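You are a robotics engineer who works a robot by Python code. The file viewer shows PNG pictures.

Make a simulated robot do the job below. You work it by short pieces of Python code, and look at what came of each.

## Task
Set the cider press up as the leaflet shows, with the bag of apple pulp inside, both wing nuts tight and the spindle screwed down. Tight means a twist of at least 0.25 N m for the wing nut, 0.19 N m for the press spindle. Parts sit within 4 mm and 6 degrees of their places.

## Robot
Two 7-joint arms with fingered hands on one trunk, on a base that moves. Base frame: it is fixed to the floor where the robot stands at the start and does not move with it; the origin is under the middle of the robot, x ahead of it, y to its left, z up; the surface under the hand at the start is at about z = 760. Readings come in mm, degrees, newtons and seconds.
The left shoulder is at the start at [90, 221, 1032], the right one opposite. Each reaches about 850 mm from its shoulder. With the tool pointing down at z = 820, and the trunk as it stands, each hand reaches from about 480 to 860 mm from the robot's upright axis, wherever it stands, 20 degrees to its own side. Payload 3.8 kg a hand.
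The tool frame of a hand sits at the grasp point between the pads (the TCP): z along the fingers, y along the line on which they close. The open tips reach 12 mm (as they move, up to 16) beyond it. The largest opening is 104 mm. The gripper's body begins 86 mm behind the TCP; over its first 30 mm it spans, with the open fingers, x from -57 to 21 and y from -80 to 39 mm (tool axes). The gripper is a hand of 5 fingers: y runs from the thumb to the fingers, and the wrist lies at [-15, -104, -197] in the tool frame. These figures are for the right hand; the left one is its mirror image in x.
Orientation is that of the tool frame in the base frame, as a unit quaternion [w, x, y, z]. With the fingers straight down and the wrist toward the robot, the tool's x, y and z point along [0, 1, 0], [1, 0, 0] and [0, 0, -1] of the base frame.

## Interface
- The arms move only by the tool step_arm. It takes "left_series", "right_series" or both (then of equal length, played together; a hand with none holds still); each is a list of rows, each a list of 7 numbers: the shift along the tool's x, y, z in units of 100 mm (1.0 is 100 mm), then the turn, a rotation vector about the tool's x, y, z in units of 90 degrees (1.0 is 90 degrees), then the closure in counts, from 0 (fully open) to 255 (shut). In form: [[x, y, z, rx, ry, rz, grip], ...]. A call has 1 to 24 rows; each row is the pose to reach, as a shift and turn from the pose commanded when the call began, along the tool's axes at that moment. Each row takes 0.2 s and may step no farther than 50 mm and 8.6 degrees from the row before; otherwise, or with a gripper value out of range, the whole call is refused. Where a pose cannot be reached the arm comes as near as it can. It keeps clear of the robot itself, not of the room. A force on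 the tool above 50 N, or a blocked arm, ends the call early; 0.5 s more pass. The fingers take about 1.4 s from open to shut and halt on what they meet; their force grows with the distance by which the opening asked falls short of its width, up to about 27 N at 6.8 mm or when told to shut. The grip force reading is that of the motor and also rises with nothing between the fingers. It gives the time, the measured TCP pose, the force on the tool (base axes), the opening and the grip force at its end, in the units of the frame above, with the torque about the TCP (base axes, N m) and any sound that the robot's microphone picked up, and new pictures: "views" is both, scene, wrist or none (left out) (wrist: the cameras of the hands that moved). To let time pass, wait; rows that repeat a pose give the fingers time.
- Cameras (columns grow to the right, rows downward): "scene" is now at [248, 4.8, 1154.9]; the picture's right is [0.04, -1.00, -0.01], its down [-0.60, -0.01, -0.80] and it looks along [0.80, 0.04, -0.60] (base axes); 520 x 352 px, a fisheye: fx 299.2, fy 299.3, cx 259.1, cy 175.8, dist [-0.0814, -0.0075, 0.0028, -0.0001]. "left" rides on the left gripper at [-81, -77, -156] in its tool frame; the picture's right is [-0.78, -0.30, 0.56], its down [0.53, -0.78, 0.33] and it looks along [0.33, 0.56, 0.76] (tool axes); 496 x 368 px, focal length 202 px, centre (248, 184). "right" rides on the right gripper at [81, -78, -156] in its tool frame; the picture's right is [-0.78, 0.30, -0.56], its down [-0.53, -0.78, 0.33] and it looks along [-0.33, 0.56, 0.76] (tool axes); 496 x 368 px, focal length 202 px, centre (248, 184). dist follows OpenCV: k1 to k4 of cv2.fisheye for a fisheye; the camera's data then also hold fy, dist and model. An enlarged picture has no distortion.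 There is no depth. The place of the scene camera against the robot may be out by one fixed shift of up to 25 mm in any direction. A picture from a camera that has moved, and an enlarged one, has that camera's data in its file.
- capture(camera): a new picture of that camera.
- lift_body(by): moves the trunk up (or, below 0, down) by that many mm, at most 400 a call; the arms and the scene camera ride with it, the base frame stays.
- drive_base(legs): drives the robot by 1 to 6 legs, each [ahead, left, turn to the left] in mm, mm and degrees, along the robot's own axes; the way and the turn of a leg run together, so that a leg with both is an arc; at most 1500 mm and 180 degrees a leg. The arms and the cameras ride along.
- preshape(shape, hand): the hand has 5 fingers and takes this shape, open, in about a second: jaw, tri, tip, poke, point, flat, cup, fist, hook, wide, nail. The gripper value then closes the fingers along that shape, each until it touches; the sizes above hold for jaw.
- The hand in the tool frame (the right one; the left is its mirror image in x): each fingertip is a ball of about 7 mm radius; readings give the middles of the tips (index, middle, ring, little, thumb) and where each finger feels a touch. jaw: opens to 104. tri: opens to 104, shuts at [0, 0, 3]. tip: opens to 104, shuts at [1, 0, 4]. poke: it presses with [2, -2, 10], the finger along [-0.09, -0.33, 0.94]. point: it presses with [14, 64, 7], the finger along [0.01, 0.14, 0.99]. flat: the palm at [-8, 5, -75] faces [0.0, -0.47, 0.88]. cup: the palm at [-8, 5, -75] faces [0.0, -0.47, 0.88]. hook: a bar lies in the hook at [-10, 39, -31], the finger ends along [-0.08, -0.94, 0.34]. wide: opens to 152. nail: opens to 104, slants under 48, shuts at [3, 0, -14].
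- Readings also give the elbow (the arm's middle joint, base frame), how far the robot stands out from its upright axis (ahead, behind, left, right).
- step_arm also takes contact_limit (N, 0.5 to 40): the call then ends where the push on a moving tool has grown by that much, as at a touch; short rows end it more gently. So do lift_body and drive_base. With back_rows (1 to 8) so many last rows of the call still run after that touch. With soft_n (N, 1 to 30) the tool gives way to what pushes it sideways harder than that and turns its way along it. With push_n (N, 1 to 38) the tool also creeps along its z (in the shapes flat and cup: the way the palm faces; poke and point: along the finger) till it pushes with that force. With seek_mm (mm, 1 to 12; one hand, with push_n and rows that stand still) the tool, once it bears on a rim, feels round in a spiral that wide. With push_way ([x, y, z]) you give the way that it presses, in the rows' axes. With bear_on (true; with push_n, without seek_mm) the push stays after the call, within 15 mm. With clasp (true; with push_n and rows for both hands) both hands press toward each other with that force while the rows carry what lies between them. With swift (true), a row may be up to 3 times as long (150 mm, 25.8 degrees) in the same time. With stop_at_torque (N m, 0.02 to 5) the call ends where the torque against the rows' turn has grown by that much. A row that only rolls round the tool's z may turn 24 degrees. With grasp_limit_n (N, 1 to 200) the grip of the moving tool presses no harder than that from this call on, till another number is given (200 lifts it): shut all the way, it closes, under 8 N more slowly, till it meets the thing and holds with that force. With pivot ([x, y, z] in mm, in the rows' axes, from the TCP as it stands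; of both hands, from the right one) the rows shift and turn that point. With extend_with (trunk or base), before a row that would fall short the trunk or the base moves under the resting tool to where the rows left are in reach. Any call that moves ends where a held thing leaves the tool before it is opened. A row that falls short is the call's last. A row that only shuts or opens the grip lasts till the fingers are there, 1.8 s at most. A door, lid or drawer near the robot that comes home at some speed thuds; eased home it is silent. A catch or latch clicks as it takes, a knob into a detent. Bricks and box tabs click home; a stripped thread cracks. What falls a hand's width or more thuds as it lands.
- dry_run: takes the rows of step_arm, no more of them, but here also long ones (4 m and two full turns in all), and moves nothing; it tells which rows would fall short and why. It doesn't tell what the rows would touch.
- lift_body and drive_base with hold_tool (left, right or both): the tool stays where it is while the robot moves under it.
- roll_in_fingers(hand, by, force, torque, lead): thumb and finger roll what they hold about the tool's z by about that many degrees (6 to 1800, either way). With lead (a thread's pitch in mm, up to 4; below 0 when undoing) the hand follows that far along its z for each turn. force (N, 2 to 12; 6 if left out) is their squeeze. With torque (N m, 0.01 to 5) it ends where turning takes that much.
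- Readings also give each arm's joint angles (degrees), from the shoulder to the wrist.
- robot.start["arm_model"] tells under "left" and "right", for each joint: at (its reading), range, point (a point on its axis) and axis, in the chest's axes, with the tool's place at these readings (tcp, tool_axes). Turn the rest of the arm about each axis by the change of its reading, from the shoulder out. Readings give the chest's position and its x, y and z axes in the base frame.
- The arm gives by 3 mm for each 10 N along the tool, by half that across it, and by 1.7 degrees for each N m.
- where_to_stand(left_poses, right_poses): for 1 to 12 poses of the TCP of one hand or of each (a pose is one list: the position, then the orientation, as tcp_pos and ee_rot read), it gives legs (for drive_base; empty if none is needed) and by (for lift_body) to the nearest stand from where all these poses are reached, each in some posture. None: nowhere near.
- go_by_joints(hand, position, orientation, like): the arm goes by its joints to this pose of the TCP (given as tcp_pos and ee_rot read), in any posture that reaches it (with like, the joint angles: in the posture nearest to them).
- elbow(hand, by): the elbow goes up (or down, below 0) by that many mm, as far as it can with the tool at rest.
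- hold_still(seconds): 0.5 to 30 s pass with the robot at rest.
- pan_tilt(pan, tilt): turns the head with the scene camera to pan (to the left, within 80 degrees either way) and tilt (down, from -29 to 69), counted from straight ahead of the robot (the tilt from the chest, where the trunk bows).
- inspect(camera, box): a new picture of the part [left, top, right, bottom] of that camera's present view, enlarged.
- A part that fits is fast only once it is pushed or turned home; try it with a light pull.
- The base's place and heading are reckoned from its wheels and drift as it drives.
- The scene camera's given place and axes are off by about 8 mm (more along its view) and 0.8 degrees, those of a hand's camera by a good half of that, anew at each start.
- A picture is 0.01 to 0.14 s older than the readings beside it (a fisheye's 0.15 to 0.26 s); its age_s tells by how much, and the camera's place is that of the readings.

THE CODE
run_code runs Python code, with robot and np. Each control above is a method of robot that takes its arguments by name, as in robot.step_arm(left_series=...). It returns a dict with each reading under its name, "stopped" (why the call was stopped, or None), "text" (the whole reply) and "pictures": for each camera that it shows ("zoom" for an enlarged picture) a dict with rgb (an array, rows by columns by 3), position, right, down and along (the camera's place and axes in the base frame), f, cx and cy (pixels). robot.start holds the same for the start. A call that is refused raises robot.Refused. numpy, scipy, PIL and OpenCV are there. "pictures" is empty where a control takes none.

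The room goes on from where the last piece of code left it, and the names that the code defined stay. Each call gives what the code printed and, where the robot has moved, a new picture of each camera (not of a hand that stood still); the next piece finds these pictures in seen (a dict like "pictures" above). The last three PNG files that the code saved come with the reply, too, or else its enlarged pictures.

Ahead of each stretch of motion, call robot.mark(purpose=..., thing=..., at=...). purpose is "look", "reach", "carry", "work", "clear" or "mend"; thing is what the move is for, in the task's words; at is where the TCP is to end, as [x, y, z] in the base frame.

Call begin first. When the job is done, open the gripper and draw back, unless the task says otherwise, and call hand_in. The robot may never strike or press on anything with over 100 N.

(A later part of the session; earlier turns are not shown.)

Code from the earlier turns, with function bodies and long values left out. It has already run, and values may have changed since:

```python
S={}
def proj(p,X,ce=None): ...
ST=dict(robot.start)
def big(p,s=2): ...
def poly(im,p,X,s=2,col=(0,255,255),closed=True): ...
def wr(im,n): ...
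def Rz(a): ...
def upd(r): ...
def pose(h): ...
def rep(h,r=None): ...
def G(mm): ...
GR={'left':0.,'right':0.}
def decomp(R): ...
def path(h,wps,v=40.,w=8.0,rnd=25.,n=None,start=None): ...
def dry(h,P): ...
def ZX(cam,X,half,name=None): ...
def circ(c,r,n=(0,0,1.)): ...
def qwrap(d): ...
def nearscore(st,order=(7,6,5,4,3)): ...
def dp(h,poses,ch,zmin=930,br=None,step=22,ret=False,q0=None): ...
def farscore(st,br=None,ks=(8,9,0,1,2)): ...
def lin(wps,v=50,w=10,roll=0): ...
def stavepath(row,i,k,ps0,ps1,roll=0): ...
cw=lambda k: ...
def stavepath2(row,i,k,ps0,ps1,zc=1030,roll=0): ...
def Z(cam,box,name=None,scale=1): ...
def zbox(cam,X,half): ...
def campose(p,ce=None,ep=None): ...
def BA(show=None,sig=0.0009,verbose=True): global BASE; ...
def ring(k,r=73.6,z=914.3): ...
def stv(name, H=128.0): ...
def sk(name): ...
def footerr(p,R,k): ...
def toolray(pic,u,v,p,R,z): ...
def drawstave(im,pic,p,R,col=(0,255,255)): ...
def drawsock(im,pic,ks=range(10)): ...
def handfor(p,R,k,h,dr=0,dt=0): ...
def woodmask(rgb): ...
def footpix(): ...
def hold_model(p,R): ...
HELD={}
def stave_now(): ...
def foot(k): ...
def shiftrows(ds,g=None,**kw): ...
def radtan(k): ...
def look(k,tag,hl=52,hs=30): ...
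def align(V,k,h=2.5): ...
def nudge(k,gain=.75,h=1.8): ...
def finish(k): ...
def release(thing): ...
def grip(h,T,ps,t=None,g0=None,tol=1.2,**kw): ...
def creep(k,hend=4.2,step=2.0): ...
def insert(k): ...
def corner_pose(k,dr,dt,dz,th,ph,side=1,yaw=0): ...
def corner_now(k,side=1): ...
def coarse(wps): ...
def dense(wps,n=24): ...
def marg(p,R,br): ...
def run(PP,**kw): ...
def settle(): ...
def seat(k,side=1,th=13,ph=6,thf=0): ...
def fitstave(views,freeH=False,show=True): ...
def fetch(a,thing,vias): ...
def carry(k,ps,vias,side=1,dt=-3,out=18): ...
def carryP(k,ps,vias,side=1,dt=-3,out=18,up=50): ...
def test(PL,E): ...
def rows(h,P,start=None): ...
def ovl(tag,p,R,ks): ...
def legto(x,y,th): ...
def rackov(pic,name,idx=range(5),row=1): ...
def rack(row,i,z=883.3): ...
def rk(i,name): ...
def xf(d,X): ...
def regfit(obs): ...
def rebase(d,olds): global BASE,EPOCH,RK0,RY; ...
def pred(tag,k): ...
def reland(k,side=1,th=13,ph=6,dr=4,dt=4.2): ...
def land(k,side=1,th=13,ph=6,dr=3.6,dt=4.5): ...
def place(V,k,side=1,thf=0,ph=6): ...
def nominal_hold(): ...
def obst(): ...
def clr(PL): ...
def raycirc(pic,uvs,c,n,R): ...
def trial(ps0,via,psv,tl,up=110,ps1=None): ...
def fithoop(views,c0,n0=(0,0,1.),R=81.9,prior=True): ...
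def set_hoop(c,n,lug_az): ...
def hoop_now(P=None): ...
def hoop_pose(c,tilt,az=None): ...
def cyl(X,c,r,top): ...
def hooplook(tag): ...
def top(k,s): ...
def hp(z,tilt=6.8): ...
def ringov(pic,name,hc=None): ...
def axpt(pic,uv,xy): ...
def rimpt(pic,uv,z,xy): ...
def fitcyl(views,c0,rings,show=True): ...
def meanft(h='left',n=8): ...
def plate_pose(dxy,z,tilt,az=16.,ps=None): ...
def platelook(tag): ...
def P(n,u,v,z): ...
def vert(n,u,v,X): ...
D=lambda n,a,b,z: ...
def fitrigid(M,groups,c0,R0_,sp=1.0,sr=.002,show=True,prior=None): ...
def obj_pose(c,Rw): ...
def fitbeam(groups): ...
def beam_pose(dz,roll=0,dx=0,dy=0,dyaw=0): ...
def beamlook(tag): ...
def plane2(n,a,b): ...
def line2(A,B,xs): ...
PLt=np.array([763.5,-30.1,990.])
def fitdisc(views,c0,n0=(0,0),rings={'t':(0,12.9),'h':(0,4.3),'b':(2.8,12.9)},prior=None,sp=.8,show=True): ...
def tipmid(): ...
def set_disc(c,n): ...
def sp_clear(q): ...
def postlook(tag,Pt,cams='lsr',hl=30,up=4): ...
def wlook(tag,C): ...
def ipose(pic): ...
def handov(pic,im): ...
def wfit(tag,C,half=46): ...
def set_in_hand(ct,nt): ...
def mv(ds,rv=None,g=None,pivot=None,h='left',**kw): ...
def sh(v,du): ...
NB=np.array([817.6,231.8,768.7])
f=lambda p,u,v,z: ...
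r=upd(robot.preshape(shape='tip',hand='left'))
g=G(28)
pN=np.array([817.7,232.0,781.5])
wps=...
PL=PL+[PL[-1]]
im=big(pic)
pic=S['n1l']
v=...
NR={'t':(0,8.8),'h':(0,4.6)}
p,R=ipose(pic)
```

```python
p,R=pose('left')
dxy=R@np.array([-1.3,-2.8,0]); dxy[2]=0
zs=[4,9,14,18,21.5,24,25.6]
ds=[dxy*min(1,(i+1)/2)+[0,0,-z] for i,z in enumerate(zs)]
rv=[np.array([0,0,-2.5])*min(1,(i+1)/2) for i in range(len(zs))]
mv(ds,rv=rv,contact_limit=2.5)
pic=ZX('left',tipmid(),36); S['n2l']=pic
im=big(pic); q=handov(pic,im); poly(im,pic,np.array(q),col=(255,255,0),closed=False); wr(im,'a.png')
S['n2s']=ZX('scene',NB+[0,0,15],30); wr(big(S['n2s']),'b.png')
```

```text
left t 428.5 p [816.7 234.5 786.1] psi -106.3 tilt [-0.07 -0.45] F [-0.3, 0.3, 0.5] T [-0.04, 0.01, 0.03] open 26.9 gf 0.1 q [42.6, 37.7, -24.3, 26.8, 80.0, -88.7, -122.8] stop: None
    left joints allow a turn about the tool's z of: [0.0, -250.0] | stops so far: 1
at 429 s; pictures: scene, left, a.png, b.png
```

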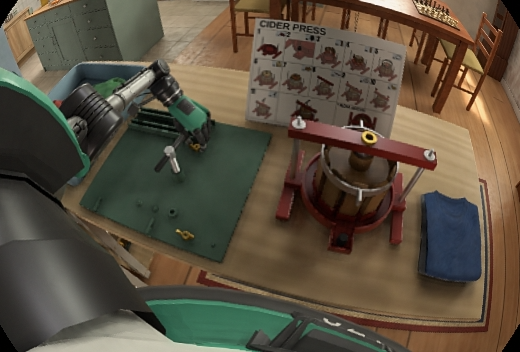

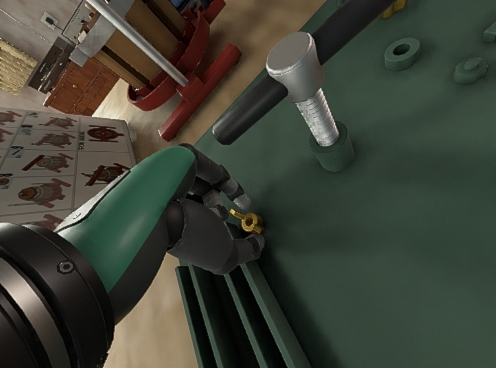

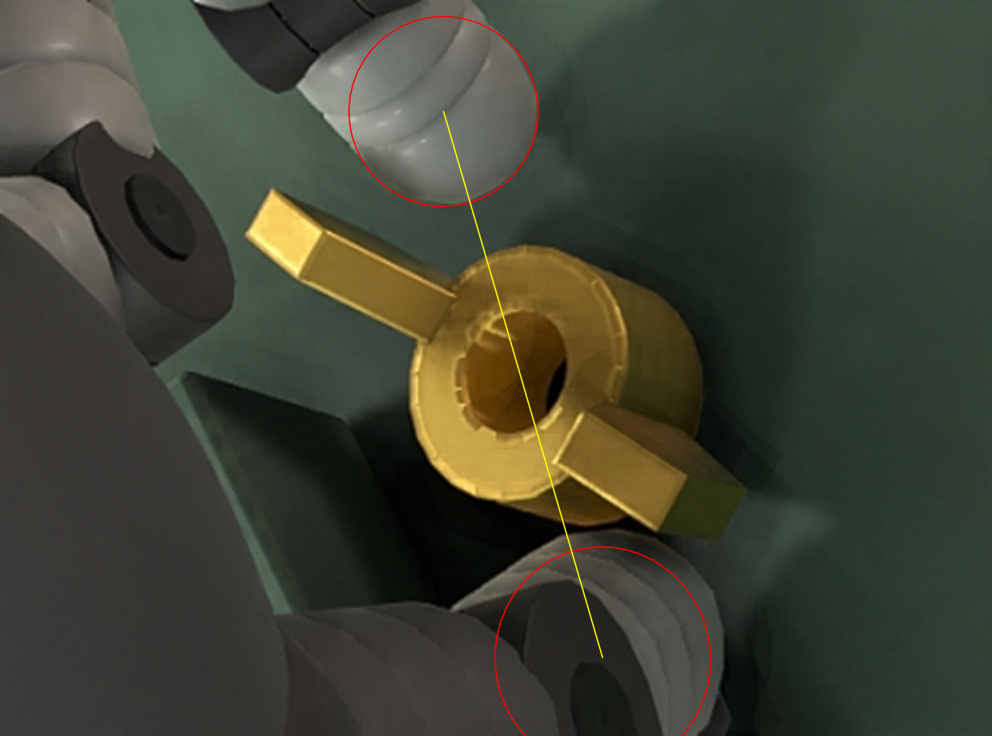

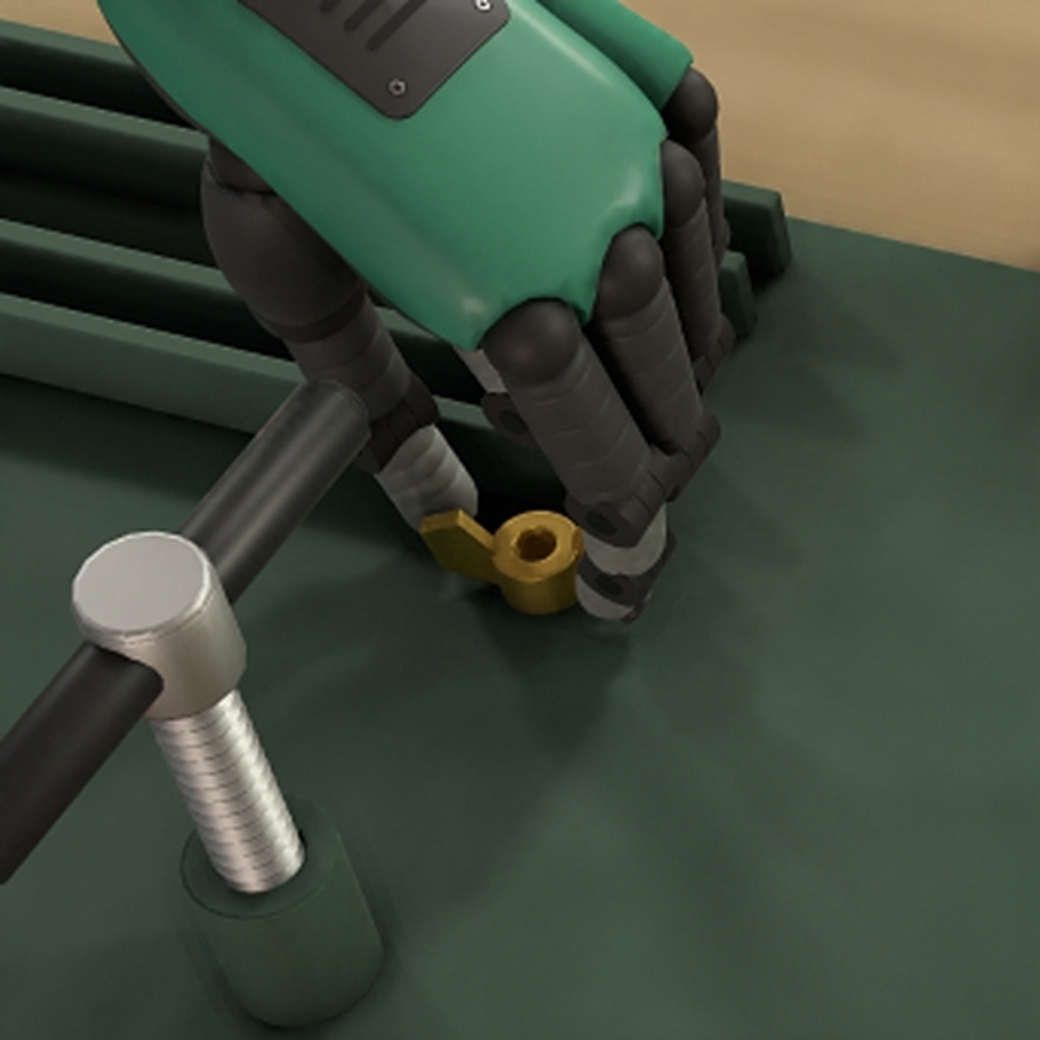

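```python
pic=S['n2l']
v=(pic,{'t':[(530,246),(590,270),(622,315),(629,360),(615,402),(410,395),(425,455),(465,492),(510,501),(545,490),(470,270)],'h':[(525,309),(567,360),(505,436),(461,385)],'b':[(665,300),(695,350),(703,400),(590,525)]})
NR={'t':(0,8.8),'h':(0,4.5),'b':(11.5,8.8)}
c,n=fitdisc([v],np.array([817.7,234,779.7]),rings=NR)
p,R=ipose(pic); print('ipose',p,'hub tool',R.T@(c-p),R.T@n)
for z in (779.7,781): print(z,R.T@(f(pic,517,373,z)-p))
for hb in (10,11,12,13):
    NR={'t':(0,8.8),'h':(0,4.5),'b':(hb,8.8)}; c_,n_=fitdisc([v],np.array([817.7,234,779.7]),rings=NR)
```

```text
centre [815.87 234.79 780.04] n [-0.02  0.03  1.  ] tilt 1.8 rms 0.90
ipose [815.55 235.01 784.35] hub tool [0.4  0.12 4.31] [-0.03 -0.02 -1.  ]
779.7 [0.43 0.1  4.65]
781 [-0.19 -0.55  3.35]
centre [814.89 236.44 782.66] n [ 0.01 -0.03  1.  ] tilt 1.6 rms 0.88
centre [815.59 235.31 780.86] n [-0.01  0.01  1.  ] tilt 0.6 rms 0.84
centre [816.12 234.44 779.37] n [-0.03  0.04  1.  ] tilt 3.0 rms 1.00
centre [816.52 233.73 778.3 ] n [-0.05  0.07  1.  ] tilt 5.1 rms 1.24
at 429 s; pictures: none, as the robot has not moved
```

```python
mv([np.array([0,0,-1.2]),np.array([0,0,-2.2]),np.array([0,0,-2.9])],contact_limit=2.5)
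mv([np.zeros(3)]*2,g=255,grasp_limit_n=10)
print(ST['left_fingertips'])
pic=ZX('left',tipmid(),30); S['n3l']=pic
im=big(pic); q=handov(pic,im); poly(im,pic,np.array(q),col=(255,255,0),closed=False); wr(im,'a.png')
```

```text
left t 429.5 p [817.3 234.6 782.5] psi -106.3 tilt [-0.07 -0.45] F [0.5, 0.5, -0.1] T [0.0, -0.01, 0.03] open 26.9 gf 0.1 q [43.6, 37.1, -24.5, 24.5, 79.6, -88.4, -124.1] stop: None
    left joints allow a turn about the tool's z of: [0.0, -250.0] | stops so far: 1
left t 430.9 p [817.1 235.  782.3] psi -106.2 tilt [-0.06 -0.45] F [-0.1, -0.2, 0.7] T [0.01, 0.0, 0.02] open 14.7 gf 4.3 q [43.6, 37.1, -24.5, 24.5, 79.6, -88.4, -124.0] stop: None
    left_mean force: [0.1, -0.06, 0.0] | left_touch: [[1.4, 8.1, 4.1], -, -, -, [0.5, -10.3, 2.6]] | right_mean force: [0.06, -0.11, 0.08] | left joints allow a turn about the tool's z of: [0.0, -250.0] | stops so far: 1
[[-1.0, 12.2, 4.8], [8.6, -4.0, -51.0], [24.2, -6.3, -60.6], [35.8, -8.3, -65.1], [-0.2, -15.7, 2.9]]
at 431 s; pictures: scene, left, a.png
```

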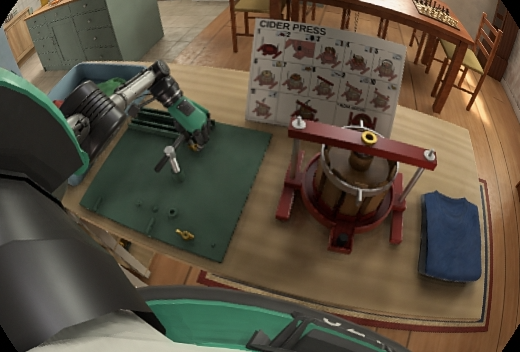

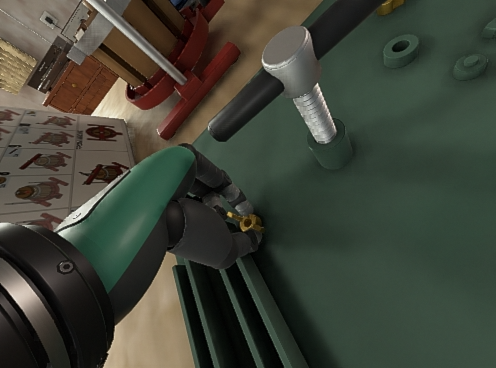

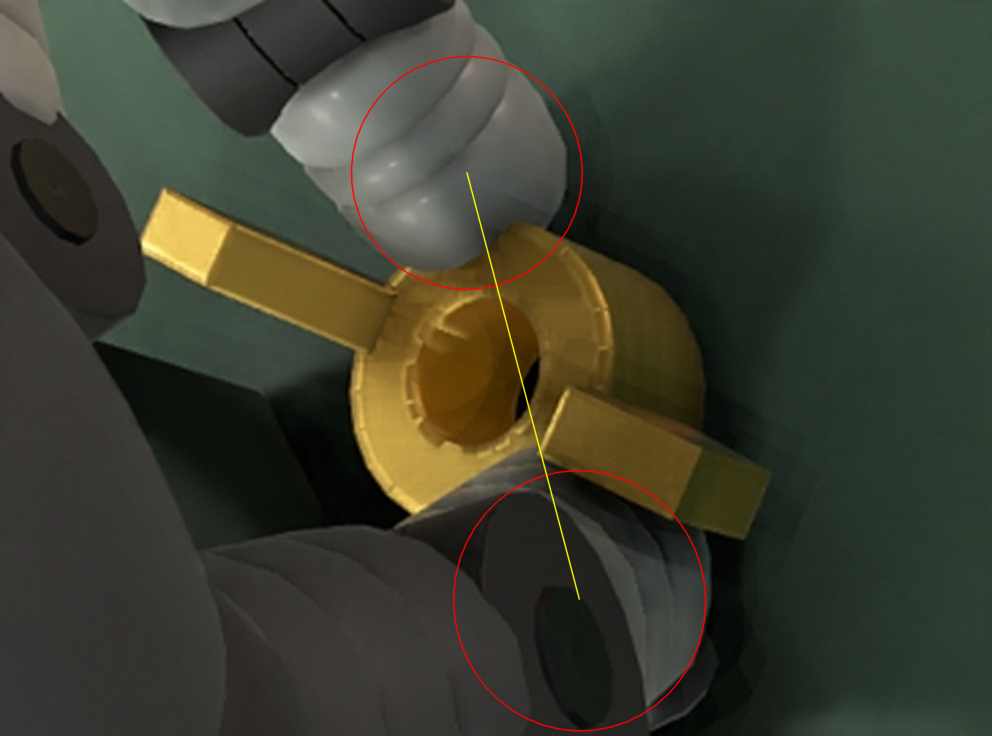

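```python
robot.mark(purpose='carry',thing='wing nut',at=[763,-30,1005])
mv([np.array([0,0,z]) for z in (0,3.,9,17,27,38)])
print(ST['left_fingertips'])
pic=ZX('left',tipmid(),30); S['n4l']=pic
im=big(pic); q=handov(pic,im); wr(im,'a.png')
S['n4s']=ZX('scene',tipmid(),30); wr(big(S['n4s']),'b.png')
```

```text
left t 432.7 p [815.3 235.8 820.5] psi -106.2 tilt [-0.06 -0.45] F [-0.7, 0.3, 0.1] T [0.0, 0.03, 0.02] open 14.2 gf 4.5 q [36.4, 42.8, -21.2, 41.9, 82.4, -91.7, -114.3] stop: None
    left_touch: [[0.0, 8.2, 4.0], -, -, -, [-0.2, -10.7, 2.9]] | left joints allow a turn about the tool's z of: [20.0, -270.0] | stops so far: 1
[[-1.3, 12.9, 3.7], [8.6, -3.3, -54.8], [24.9, -5.0, -62.5], [36.1, -6.6, -68.2], [-0.4, -15.1, 2.2]]
at 433 s; pictures: scene, left, a.png, b.png
```

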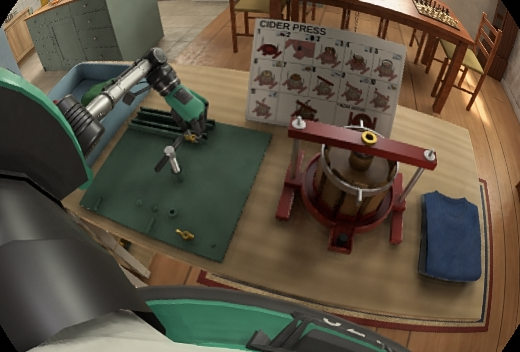

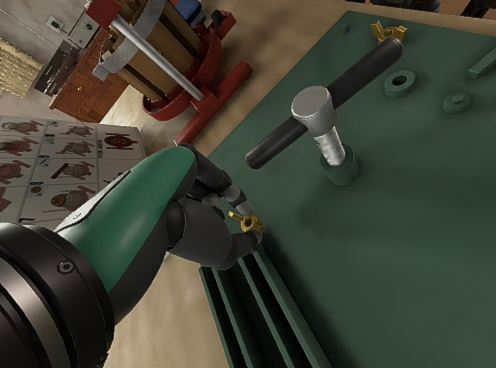

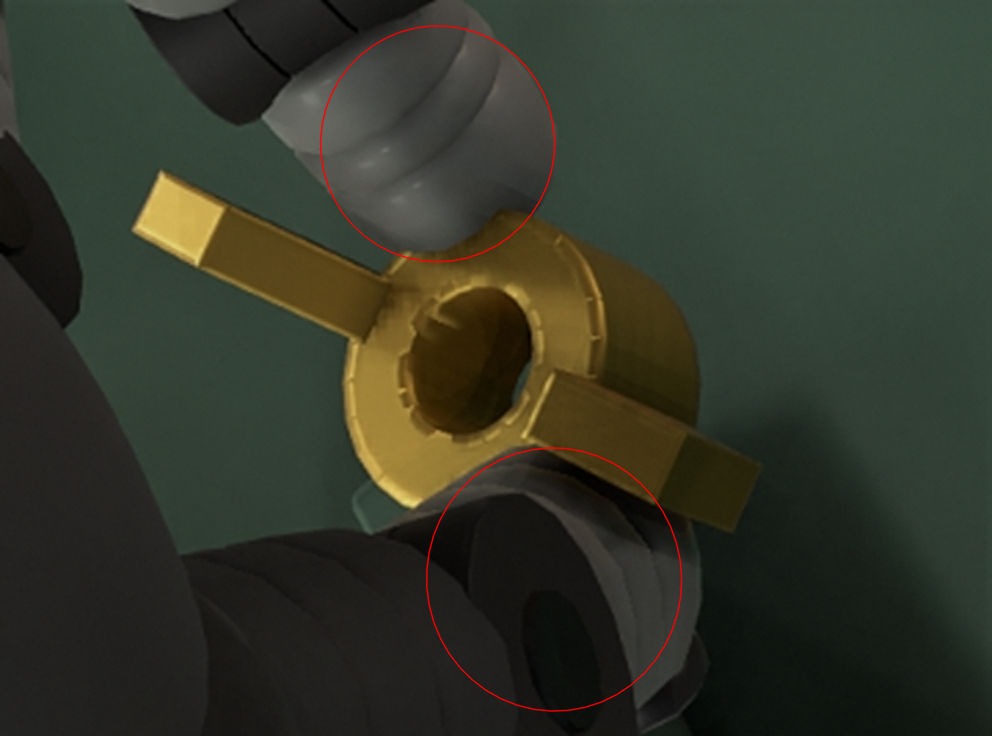

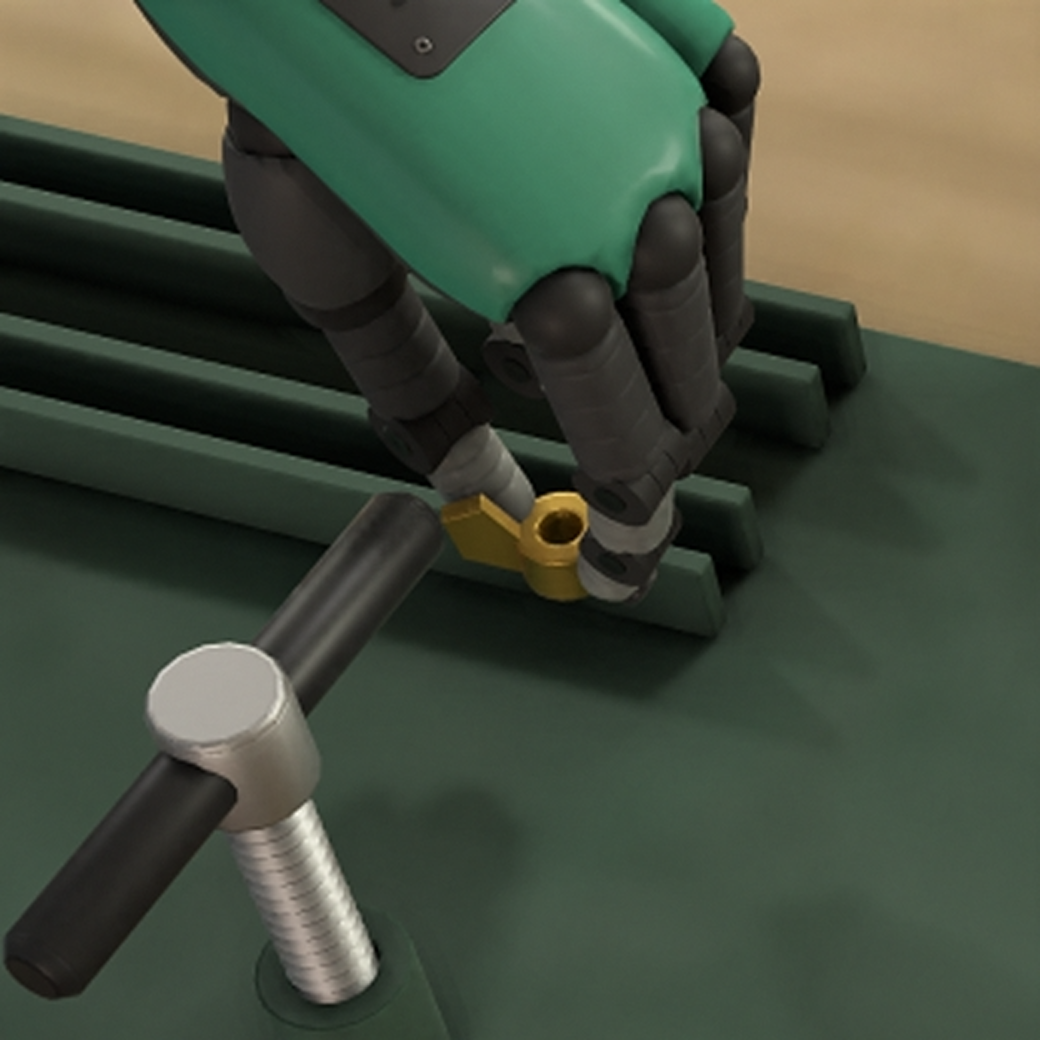

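```python
from scipy.optimize import least_squares
from scipy.spatial.transform import Rotation as Rot_
HH=11.0; WT=19.0
NRG={'t':(HH,8.8),'h':(HH,4.5),'b':(0,8.8)}
def ringres(pic,c,R,z,r,uvs):
    a=np.linspace(0,2*np.pi,361); X=c+(R@np.stack([r*np.cos(a),r*np.sin(a),np.full_like(a,z)])).T
    U=np.array(proj(pic,X))*2
    if U.shape[0]==2 and U.shape[1]!=2: U=U.T
    out=[]
    for uv in uvs:
        d=U-np.array(uv); i=int(np.argmin((d**2).sum(1)[:-1])); t=U[i+1]-U[i-1 if i else -2]; t/=np.linalg.norm(t)
        out.append(d[i][0]*t[1]-d[i][1]*t[0])
    return out
def fitobj(views,c0,R0_,rings,show=True,prior=None):
    def un(y): return c0+y[:3], Rot_.from_rotvec(np.radians(y[3:6])).as_matrix()@R0_
    def fr(y):
        c,R=un(y); r=[]
        for pic,d in views:
            w=d.get('w',1.); du=np.array(d.get('du',(0,0)))
            for k,uvs in d.items():
                if k in rings: r+=[w*a for a in ringres(pic,c,R,*rings[k],[np.array(u)-du for u in uvs])]
            for X,uv in d.get('pts',[]): r+=list(w*(np.array(proj(pic,c+R@np.array(X,float))).ravel()*2+du-np.array(uv)))
        r+=list(y*0.02)
        if prior: r+=list(prior(c,R))
        return np.array(r)
    o=least_squares(lambda y:fr(y-100),np.full(6,100.),diff_step=1e-3,loss='soft_l1',f_scale=2); c,R=un(o.x-100)
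    if show: print('c',np.round(c,2),'n',np.round(R[:,2],3),'tilt %.1f'%np.degrees(np.arccos(min(1,R[2,2]))),'az %.1f'%np.degrees(np.arctan2(R[1,0],R[0,0])),'rms %.2f'%np.sqrt(np.mean(fr(o.x-100)**2)))
    return c,R
def nutov(im,pic,c,R):
    for z,r in NRG.values(): poly(im,pic,circ(c+R[:,2]*z,r,tuple(R[:,2])))
    for s in(1,-1): poly(im,pic,np.array([c+R@np.array(q) for q in[(s*21,1.85,WT),(s*21,-1.85,WT),(s*14.1,-1.85,WT),(s*14.1,1.85,WT)]]))
# model check on the standing nut
v1=(S['n1l'],{'t':[(570,318),(620,350),(633,395),(482,410),(500,455),(555,490),(530,332)],'h':[(565,358),(597,400),(548,447),(517,405)],'b':[(665,375),(679,415),(675,450)],
 'pts':[((-21,1.85,WT),(393,272)),((-21,-1.85,WT),(375,299)),((-14.1,-1.85,WT),(413,336)),((-14.1,1.85,WT),(431,308)),((21,-1.85,WT),(660,521)),((21,1.85,WT),(682,486))]})
fitobj([v1],np.array([817.7,234.7,768.7]),Rz(107.5),NRG)
pic=S['n4l']
v=(pic,{'t':[(510,210),(560,234),(595,280),(606,330),(600,370),(343,385),(352,445),(380,488),(412,508),(385,275)],'h':[(485,283),(535,335),(455,438),(404,375)],'b':[(660,275),(690,325),(700,385)],
 'pts':[((-21,1.85,WT),(161,171)),((-21,-1.85,WT),(133,229)),((-14.1,-1.85,WT),(200,266)),((-14.1,1.85,WT),(227,207)),((21,-1.85,WT),(656,500)),((21,1.85,WT),(687,432)),((14.1,1.85,WT),(556,372)),((14.1,-1.85,WT),(526,438))]})
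c,Rn=fitobj([v],tipmid()-[0,0,8],Rz(112),NRG)
p,R=ipose(pic); print('tool',R.T@(c-p),R.T@Rn)
im=big(pic); nutov(im,pic,c,Rn); wr(im,'a.png')
```

```text
c [817.6  235.53 769.99] n [-0.01 -0.01  1.  ] tilt 1.1 az 107.9 rms 1.95
c [814.61 238.54 810.13] n [-0.02 -0.08  1.  ] tilt 4.7 az 115.0 rms 7.60
tool [-0.93 -3.37 10.53] [[-0.66 -0.75 -0.01]
 [-0.75  0.66  0.08]
 [-0.06  0.06 -1.  ]]
at 433 s; pictures: a.png
```

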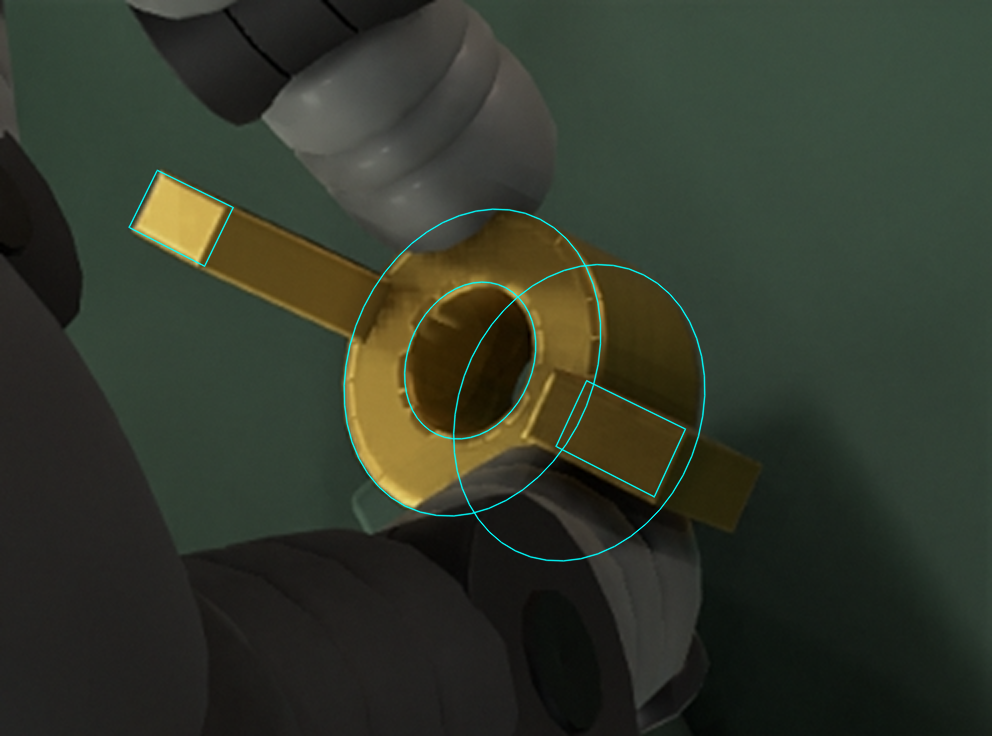

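```python
def wp(W):
    ri,zi,ro,zo,th=W
    return {'fo+':(-ro,th,zo),'fo-':(-ro,-th,zo),'fi+':(-ri,th,zi),'fi-':(-ri,-th,zi),'no+':(ro,th,zo),'no-':(ro,-th,zo),'ni+':(ri,th,zi),'ni-':(ri,-th,zi)}
obs=[(S['n1l'],{'t':[(570,318),(620,350),(633,395),(482,410),(500,455),(555,490),(530,332)],'b':[(665,375),(679,415),(675,450)]},
   {'fo+':(393,272),'fo-':(375,299),'fi-':(413,336),'fi+':(431,308),'no-':(660,521),'no+':(682,486),'ni+':(607,438),'ni-':(588,473)},(817.7,234.7,768.7)),
 (S['n2l'],{'t':[(530,246),(590,270),(622,315),(629,360),(615,402),(410,395),(425,455),(465,492),(510,501),(545,490),(470,270)],'b':[(665,300),(695,350),(703,400),(590,525)]},
   {'fo+':(273,189),'fo-':(246,234),'fi-':(299,278),'fi+':(326,232),'no-':(657,530),'no+':(687,476),'ni+':(583,411),'ni-':(554,461)},(815.7,235,768.7)),
 (S['nB_s'],{'t':[(551,510),(587,533),(551,562),(517,540)],'b':[(558,595)]},{'no-':(459,515),'no+':(461,528),'ni-':(490,509),'ni+':(490,523),'fi-':(596,502),'fo-':(630,504),'fi+':(597,516),'fo+':(630,518)},(817.7,232.4,768.7))]
def fr(y):
    W=y[:5]; hh=y[5]; az=y[6]; r=[]; M=wp(W); R=Rz(az)
    for i,(pic,rg,pts,c0) in enumerate(obs):
        c=np.array(c0)+y[7+3*i:10+3*i]
        r+=ringres(pic,c,R,hh,8.8,rg['t'])+ringres(pic,c,R,0,8.8,rg['b'])
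        for k,uv in pts.items(): r+=list(np.array(proj(pic,c+R@np.array(M[k]))).ravel()*2-uv)
        r+=list(y[7+3*i:10+3*i]*0.2)
    return np.array(r)
y0=np.r_[14,20,21,18.5,1.85,11,107.5,np.zeros(9)]
o=least_squares(lambda y:fr(y-100),y0+100,diff_step=1e-3,loss='soft_l1',f_scale=2); y=o.x-100
print(np.round(y,2),np.sqrt(np.mean(fr(y)**2)))
WM=wp(y[:5]); HH=y[5]; NRG={'t':(HH,8.8),'h':(HH,4.5),'b':(0,8.8)}
def nutov(im,pic,c,R,col=(0,255,255)):
    for z,r in NRG.values(): poly(im,pic,circ(c+R[:,2]*z,r,tuple(R[:,2])),col=col)
    for s in 'fn': poly(im,pic,np.array([c+R@np.array(WM[s+k]) for k in('o+','o-','i-','i+')]),col=col)
def wpts(d): return [(WM[k],uv) for k,uv in d.items()]
pic=S['n4l']
v=(pic,{'t':[(510,210),(560,234),(595,280),(606,330),(600,370),(343,385),(352,445),(380,488),(412,508),(385,275)],'b':[(660,275),(690,325),(700,385)],
 'pts':wpts({'fo+':(161,171),'fo-':(133,229),'fi-':(200,266),'fi+':(227,207),'no-':(656,500),'no+':(687,432),'ni+':(556,372),'ni-':(526,438)})})
c,Rn=fitobj([v],tipmid()-[0,0,8],Rz(112),NRG)
p,R=ipose(pic); print('tool',R.T@(c-p),np.round(R.T@Rn,3))
```

```text
[ 12.79  20.54  20.65  18.62   1.87  10.64 107.62  -0.61   1.11   2.57  -0.3    0.58   1.89  -2.24  -1.48   2.73] 1.5086101827496965
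c [814.66 238.05 810.02] n [-0.02 -0.05  1.  ] tilt 3.2 az 114.7 rms 1.88
tool [-0.75 -2.92 10.64] [[-0.65 -0.76 -0.01]
 [-0.76  0.65  0.06]
 [-0.04  0.04 -1.  ]]
at 433 s; pictures: none, as the robot has not moved
```

```python
sc=1.018; WM={k:tuple(np.array(v_)*sc) for k,v_ in WM.items()}; HH*=sc; NRG={'t':(HH,8.8*sc),'h':(HH,4.55),'b':(0,8.8*sc)}
v[1]['pts']=wpts({'fo+':(161,171),'fo-':(133,229),'fi-':(200,266),'fi+':(227,207),'no-':(656,500),'no+':(687,432),'ni+':(556,372),'ni-':(526,438)})
c,Rn=fitobj([v],tipmid()-[0,0,8],Rz(112),NRG)
p,R=ipose(pic); HELD['p']=R.T@(c-p); HELD['R']=R.T@Rn; print(HELD)
azn=114.7+106.2-40
q=obj_pose(PLt+[0,0,8],Rz(azn)); pT=q[0]; ps,tl=decomp(q[1]); print(pT,ps,tl)
wps=[(np.array([817,232,915.]),-104,(0,0),255),(np.array([795,120,1010.]),-72,(0,0),255),(pT+[4,25,30],ps-4,tuple(tl),255),(pT,ps,tuple(tl),255)]
PL=path('left',wps,v=32,w=7); PL=PL+[PL[-1]]
for q in PL[-7:]: print(np.round(q[0]),round(q[3]))
dry('left',PL)
run({'left':PL}); settle()
def nutlook(tag,Pt,cams='lsr',hl=30,up=8):
    c,Rn=hoop_now(); k=0
    for cam,nm,hh in(('left','l',hl),('scene','s',20),('right','r',30)):
        if nm not in cams: continue
        try: pic=ZX(cam,Pt+[0,0,up],hh)
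        except Exception as e: print(cam,e); continue
        S[tag+nm]=pic; im=big(pic); nutov(im,pic,c,Rn); poly(im,pic,circ(Pt,2.9),col=(255,0,0)); poly(im,pic,circ(Pt-[0,0,18.7],12.9),col=(255,0,0)); wr(im,'abc'[k]+'.png'); k+=1
print(hoop_now()[0])
nutlook('n5',PLt)
```

```text
c [815.67 236.32 807.01] n [-0.02 -0.05  1.  ] tilt 3.2 az 114.7 rms 1.87
{'p': array([ 0.73, -1.55, 13.64]), 'R': array([[-0.65, -0.76, -0.01],
       [-0.76,  0.65,  0.06],
       [-0.04,  0.05, -1.  ]])}
[ 763.72  -31.04 1011.71] -39.936645116244385 [-3.25 -0.62]
[ 789.   93. 1017.] -66
[ 783.   63. 1024.] -59
[ 776.   33. 1032.] -53
[ 770.    3. 1037.] -46
[ 766.  -20. 1025.] -42
[ 764.  -31. 1012.] -40
[ 764.  -31. 1012.] -40
dry left 15 every row is in reach | left fingertips at the last pose, as now bent (base frame): [[771.0, -41.0, 1008.0], [762.0, -21.0, 1067.0], [771.0, -7.0, 1074.0], [777.0, 3.0, 1079.0], [749.0, -22.0, 1008.0]]
left t 436.0 p [ 762.2  -31.2 1011.2] psi -40.5 tilt [-3.81 -0.49] F [0.1, 0.2, -0.4] T [0.0, 0.01, -0.02] open 13.9 gf 4.1 q [21.2, 45.1, -23.3, 123.3, 43.0, -74.4, 16.8] stop: None
    left_touch: [[1.6, 8.0, 3.8], -, -, -, [-0.7, -9.6, 2.7]] | left joints allow a turn about the tool's z of: [200.0, -60.0] | stops so far: 1
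[762.31 -30.32 997.59]
at 437 s; pictures: scene, left, a.png, b.png, c.png
```

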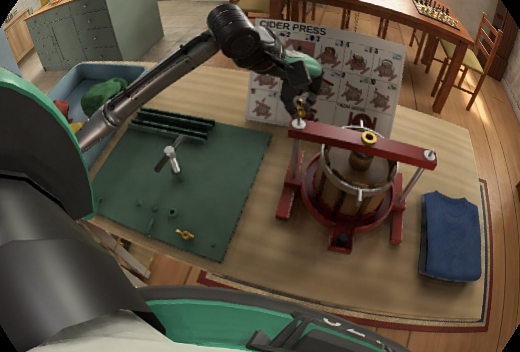

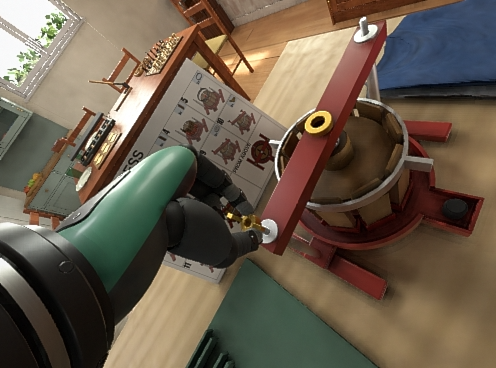

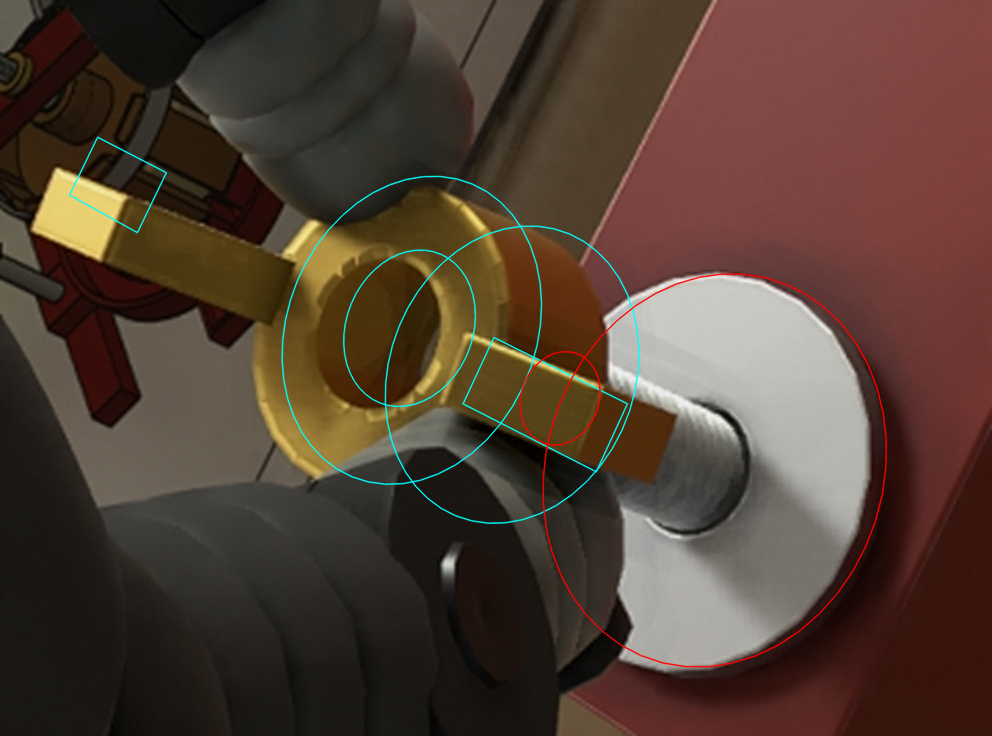

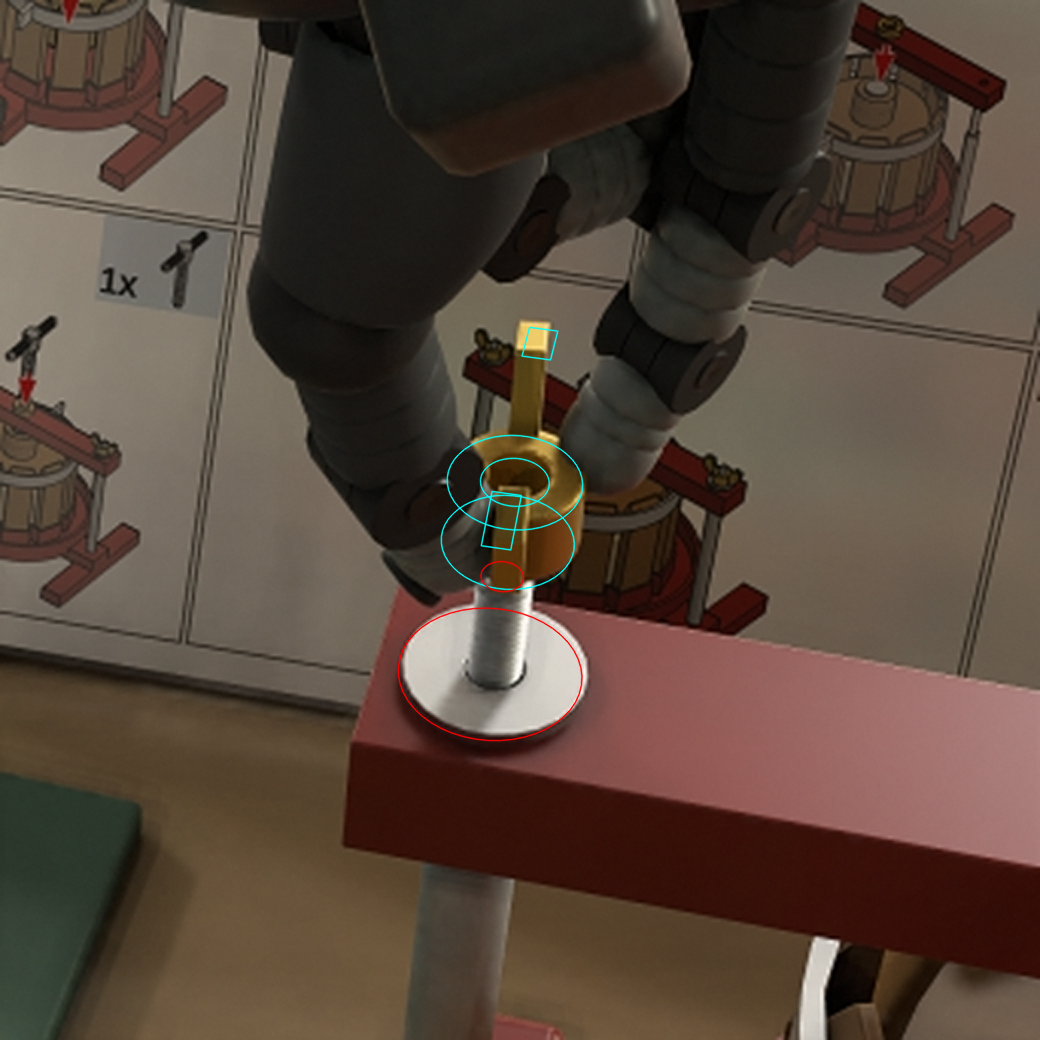

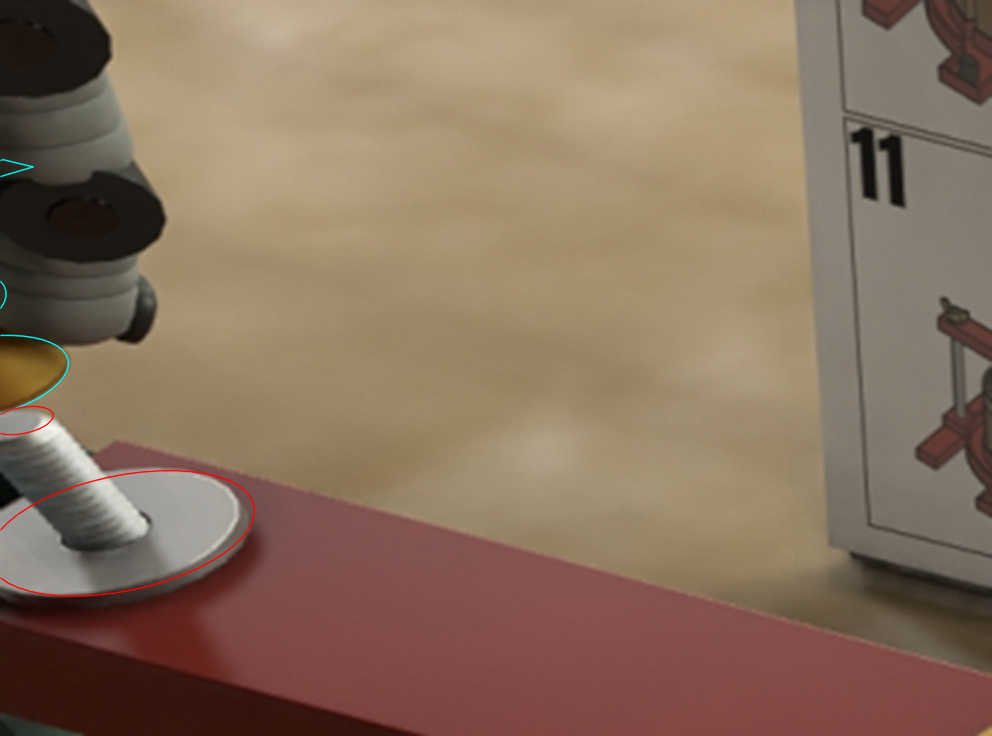

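```python
c0,Rn0=hoop_now()
vl=(S['n5l'],{'du':(-17,0),'t':[(425,185),(470,206),(498,245),(508,300),(505,335),(252,355),(260,410),(288,458),(317,478),(290,250),(312,221)],'b':[(578,260),(600,300),(608,350)],
 'pts':wpts({'fo+':(58,168),'fo-':(31,231),'fi-':(103,262),'fi+':(128,197),'no+':(601,385),'ni+':(467,333),'ni-':(442,402)})})
vs=(S['n5s'],{'du':(4.5,-2),'t':[(500,432),(555,436),(578,462),(583,490),(570,508)],'b':[(565,570),(540,581),(577,550)],
 'pts':wpts({'fo+':(549,323),'fo-':(519,322),'fi-':(517,353),'fi+':(548,354),'ni+':(529,488),'ni-':(498,487)})})
vr=(S['n5r'],{'du':(-13,0),'b':[(66,365),(55,385),(30,400),(3,410)]})
fitobj([vl],c0,Rn0,NRG); fitobj([vl,vs],c0,Rn0,NRG)
c,Rn=fitobj([vl,vs,vr],c0,Rn0,NRG); print(c-PLt)
ims=[]
for v_ in (vl,vs):
    im=big(v_[0]); nutov(im,v_[0],c,Rn); ims.append(im)
wr(ims[0],'a.png'); wr(ims[1],'b.png')
```

```text
c [763.48 -30.01 996.98] n [-0.01  0.04  1.  ] tilt 2.2 az -175.6 rms 1.57
c [763.45 -30.03 997.01] n [-0.01  0.03  1.  ] tilt 2.1 az -175.7 rms 1.90
c [763.75 -30.04 996.68] n [-0.01  0.04  1.  ] tilt 2.2 az -175.7 rms 1.88
[0.25 0.06 6.68]
at 437 s; pictures: a.png, b.png
```

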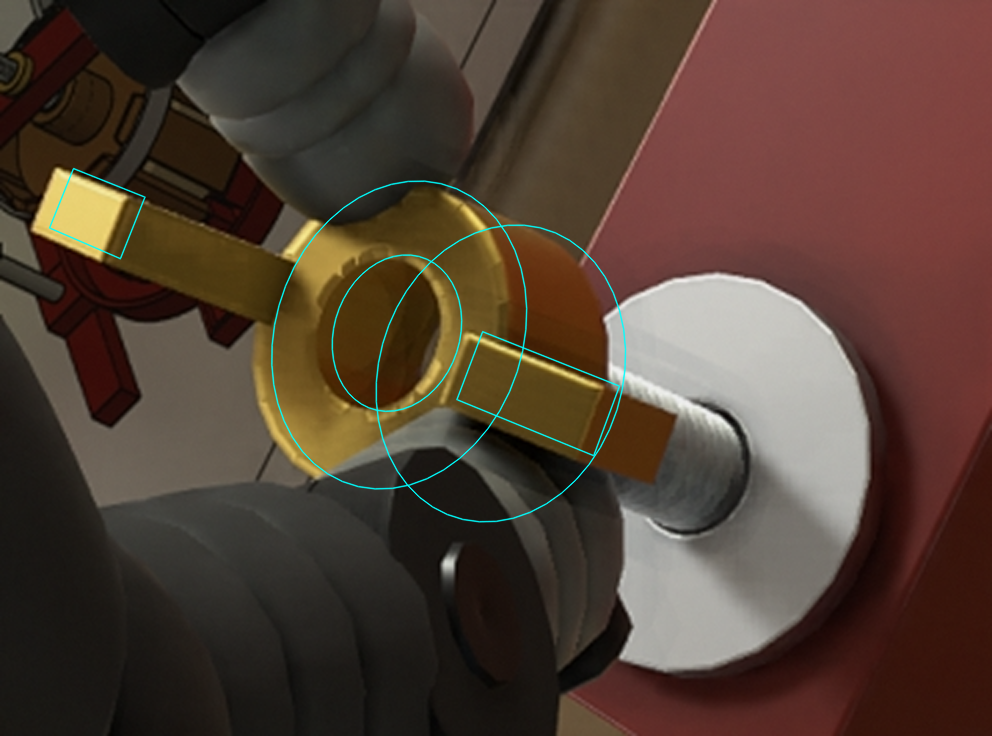

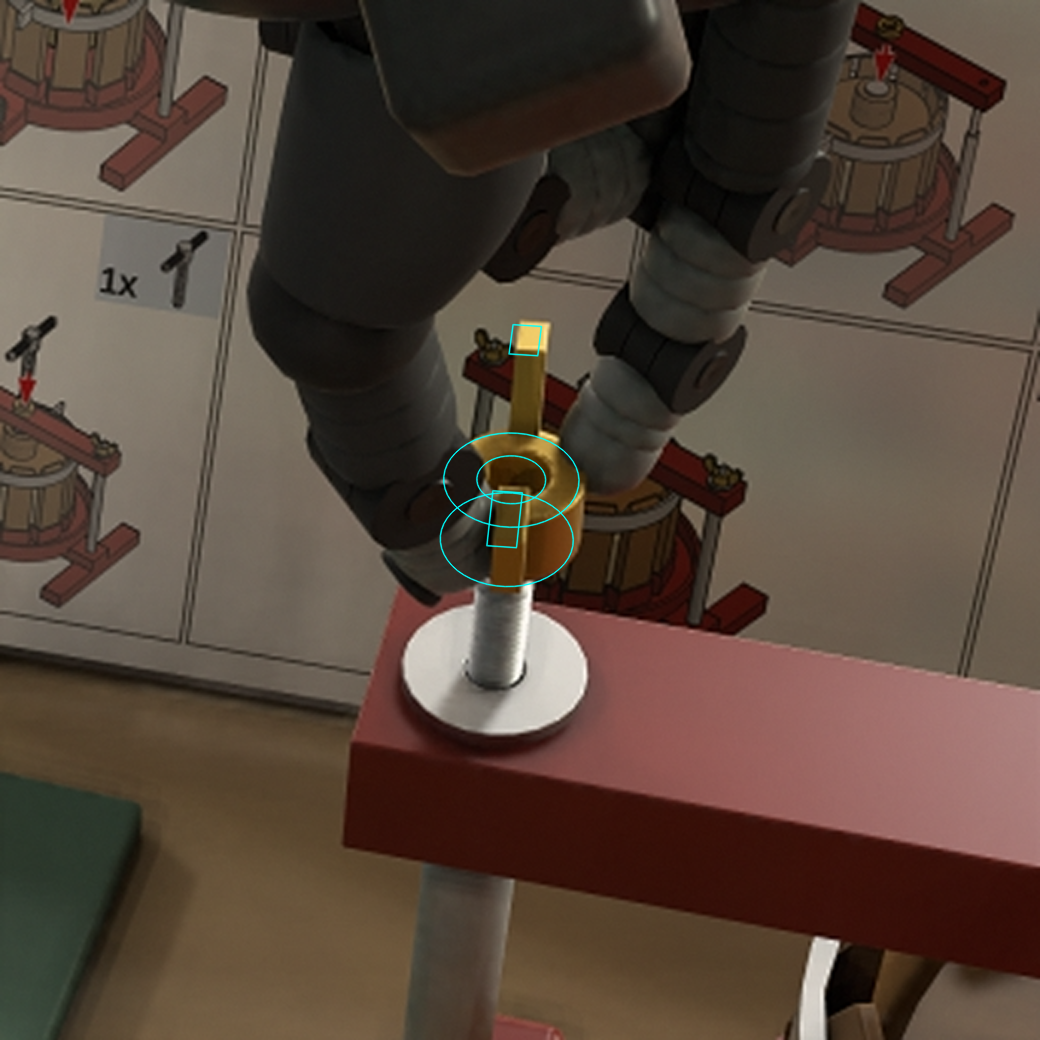

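```python
p,R=pose('left'); HELD['R']=R.T@Rn
ax=np.degrees(np.cross(Rn[:,2],[0,0,1.])); print(ax)
zs=(1.5,3.2,4.6,5.8,7,8.2,9.5,11,13,15,17,19)
mv([np.array([-0.15,0,-z]) for z in zs],rv=[ax*min(1,(i+1)/2) for i in range(len(zs))],pivot=HELD['p'],contact_limit=2.2)
print(hoop_now()[0])
nutlook('n6',PLt,up=4)
```

```text
[ 2.02  0.83 -0.  ]
left t 439.8 p [762.6 -31.4 991.6] psi -40.5 tilt [-1.58  0.41] F [1.6, -0.1, 0.3] T [0.02, 0.02, -0.03] open 13.5 gf 4.5 q [21.1, 44.3, -25.6, 121.6, 41.1, -74.4, 16.4] stop: stopped in row 12 (left hand): the force on the tool changed by as much as was asked; the commanded pose now lies on the row's line, as far along as the tool got
    left_touch: [[1.0, 7.8, 4.3], -, -, -, [-1.2, -8.9, 2.4]] | left joints allow a turn about the tool's z of: [200.0, -70.0] | stops so far: 1 | stopped in row 12 (left hand): the force on the tool changed by as much as was asked; the commanded pose now lies on the row's line, as far along as the tool got
[762.24 -30.01 977.93]
at 440 s; pictures: scene, left, a.png, b.png, c.png
```

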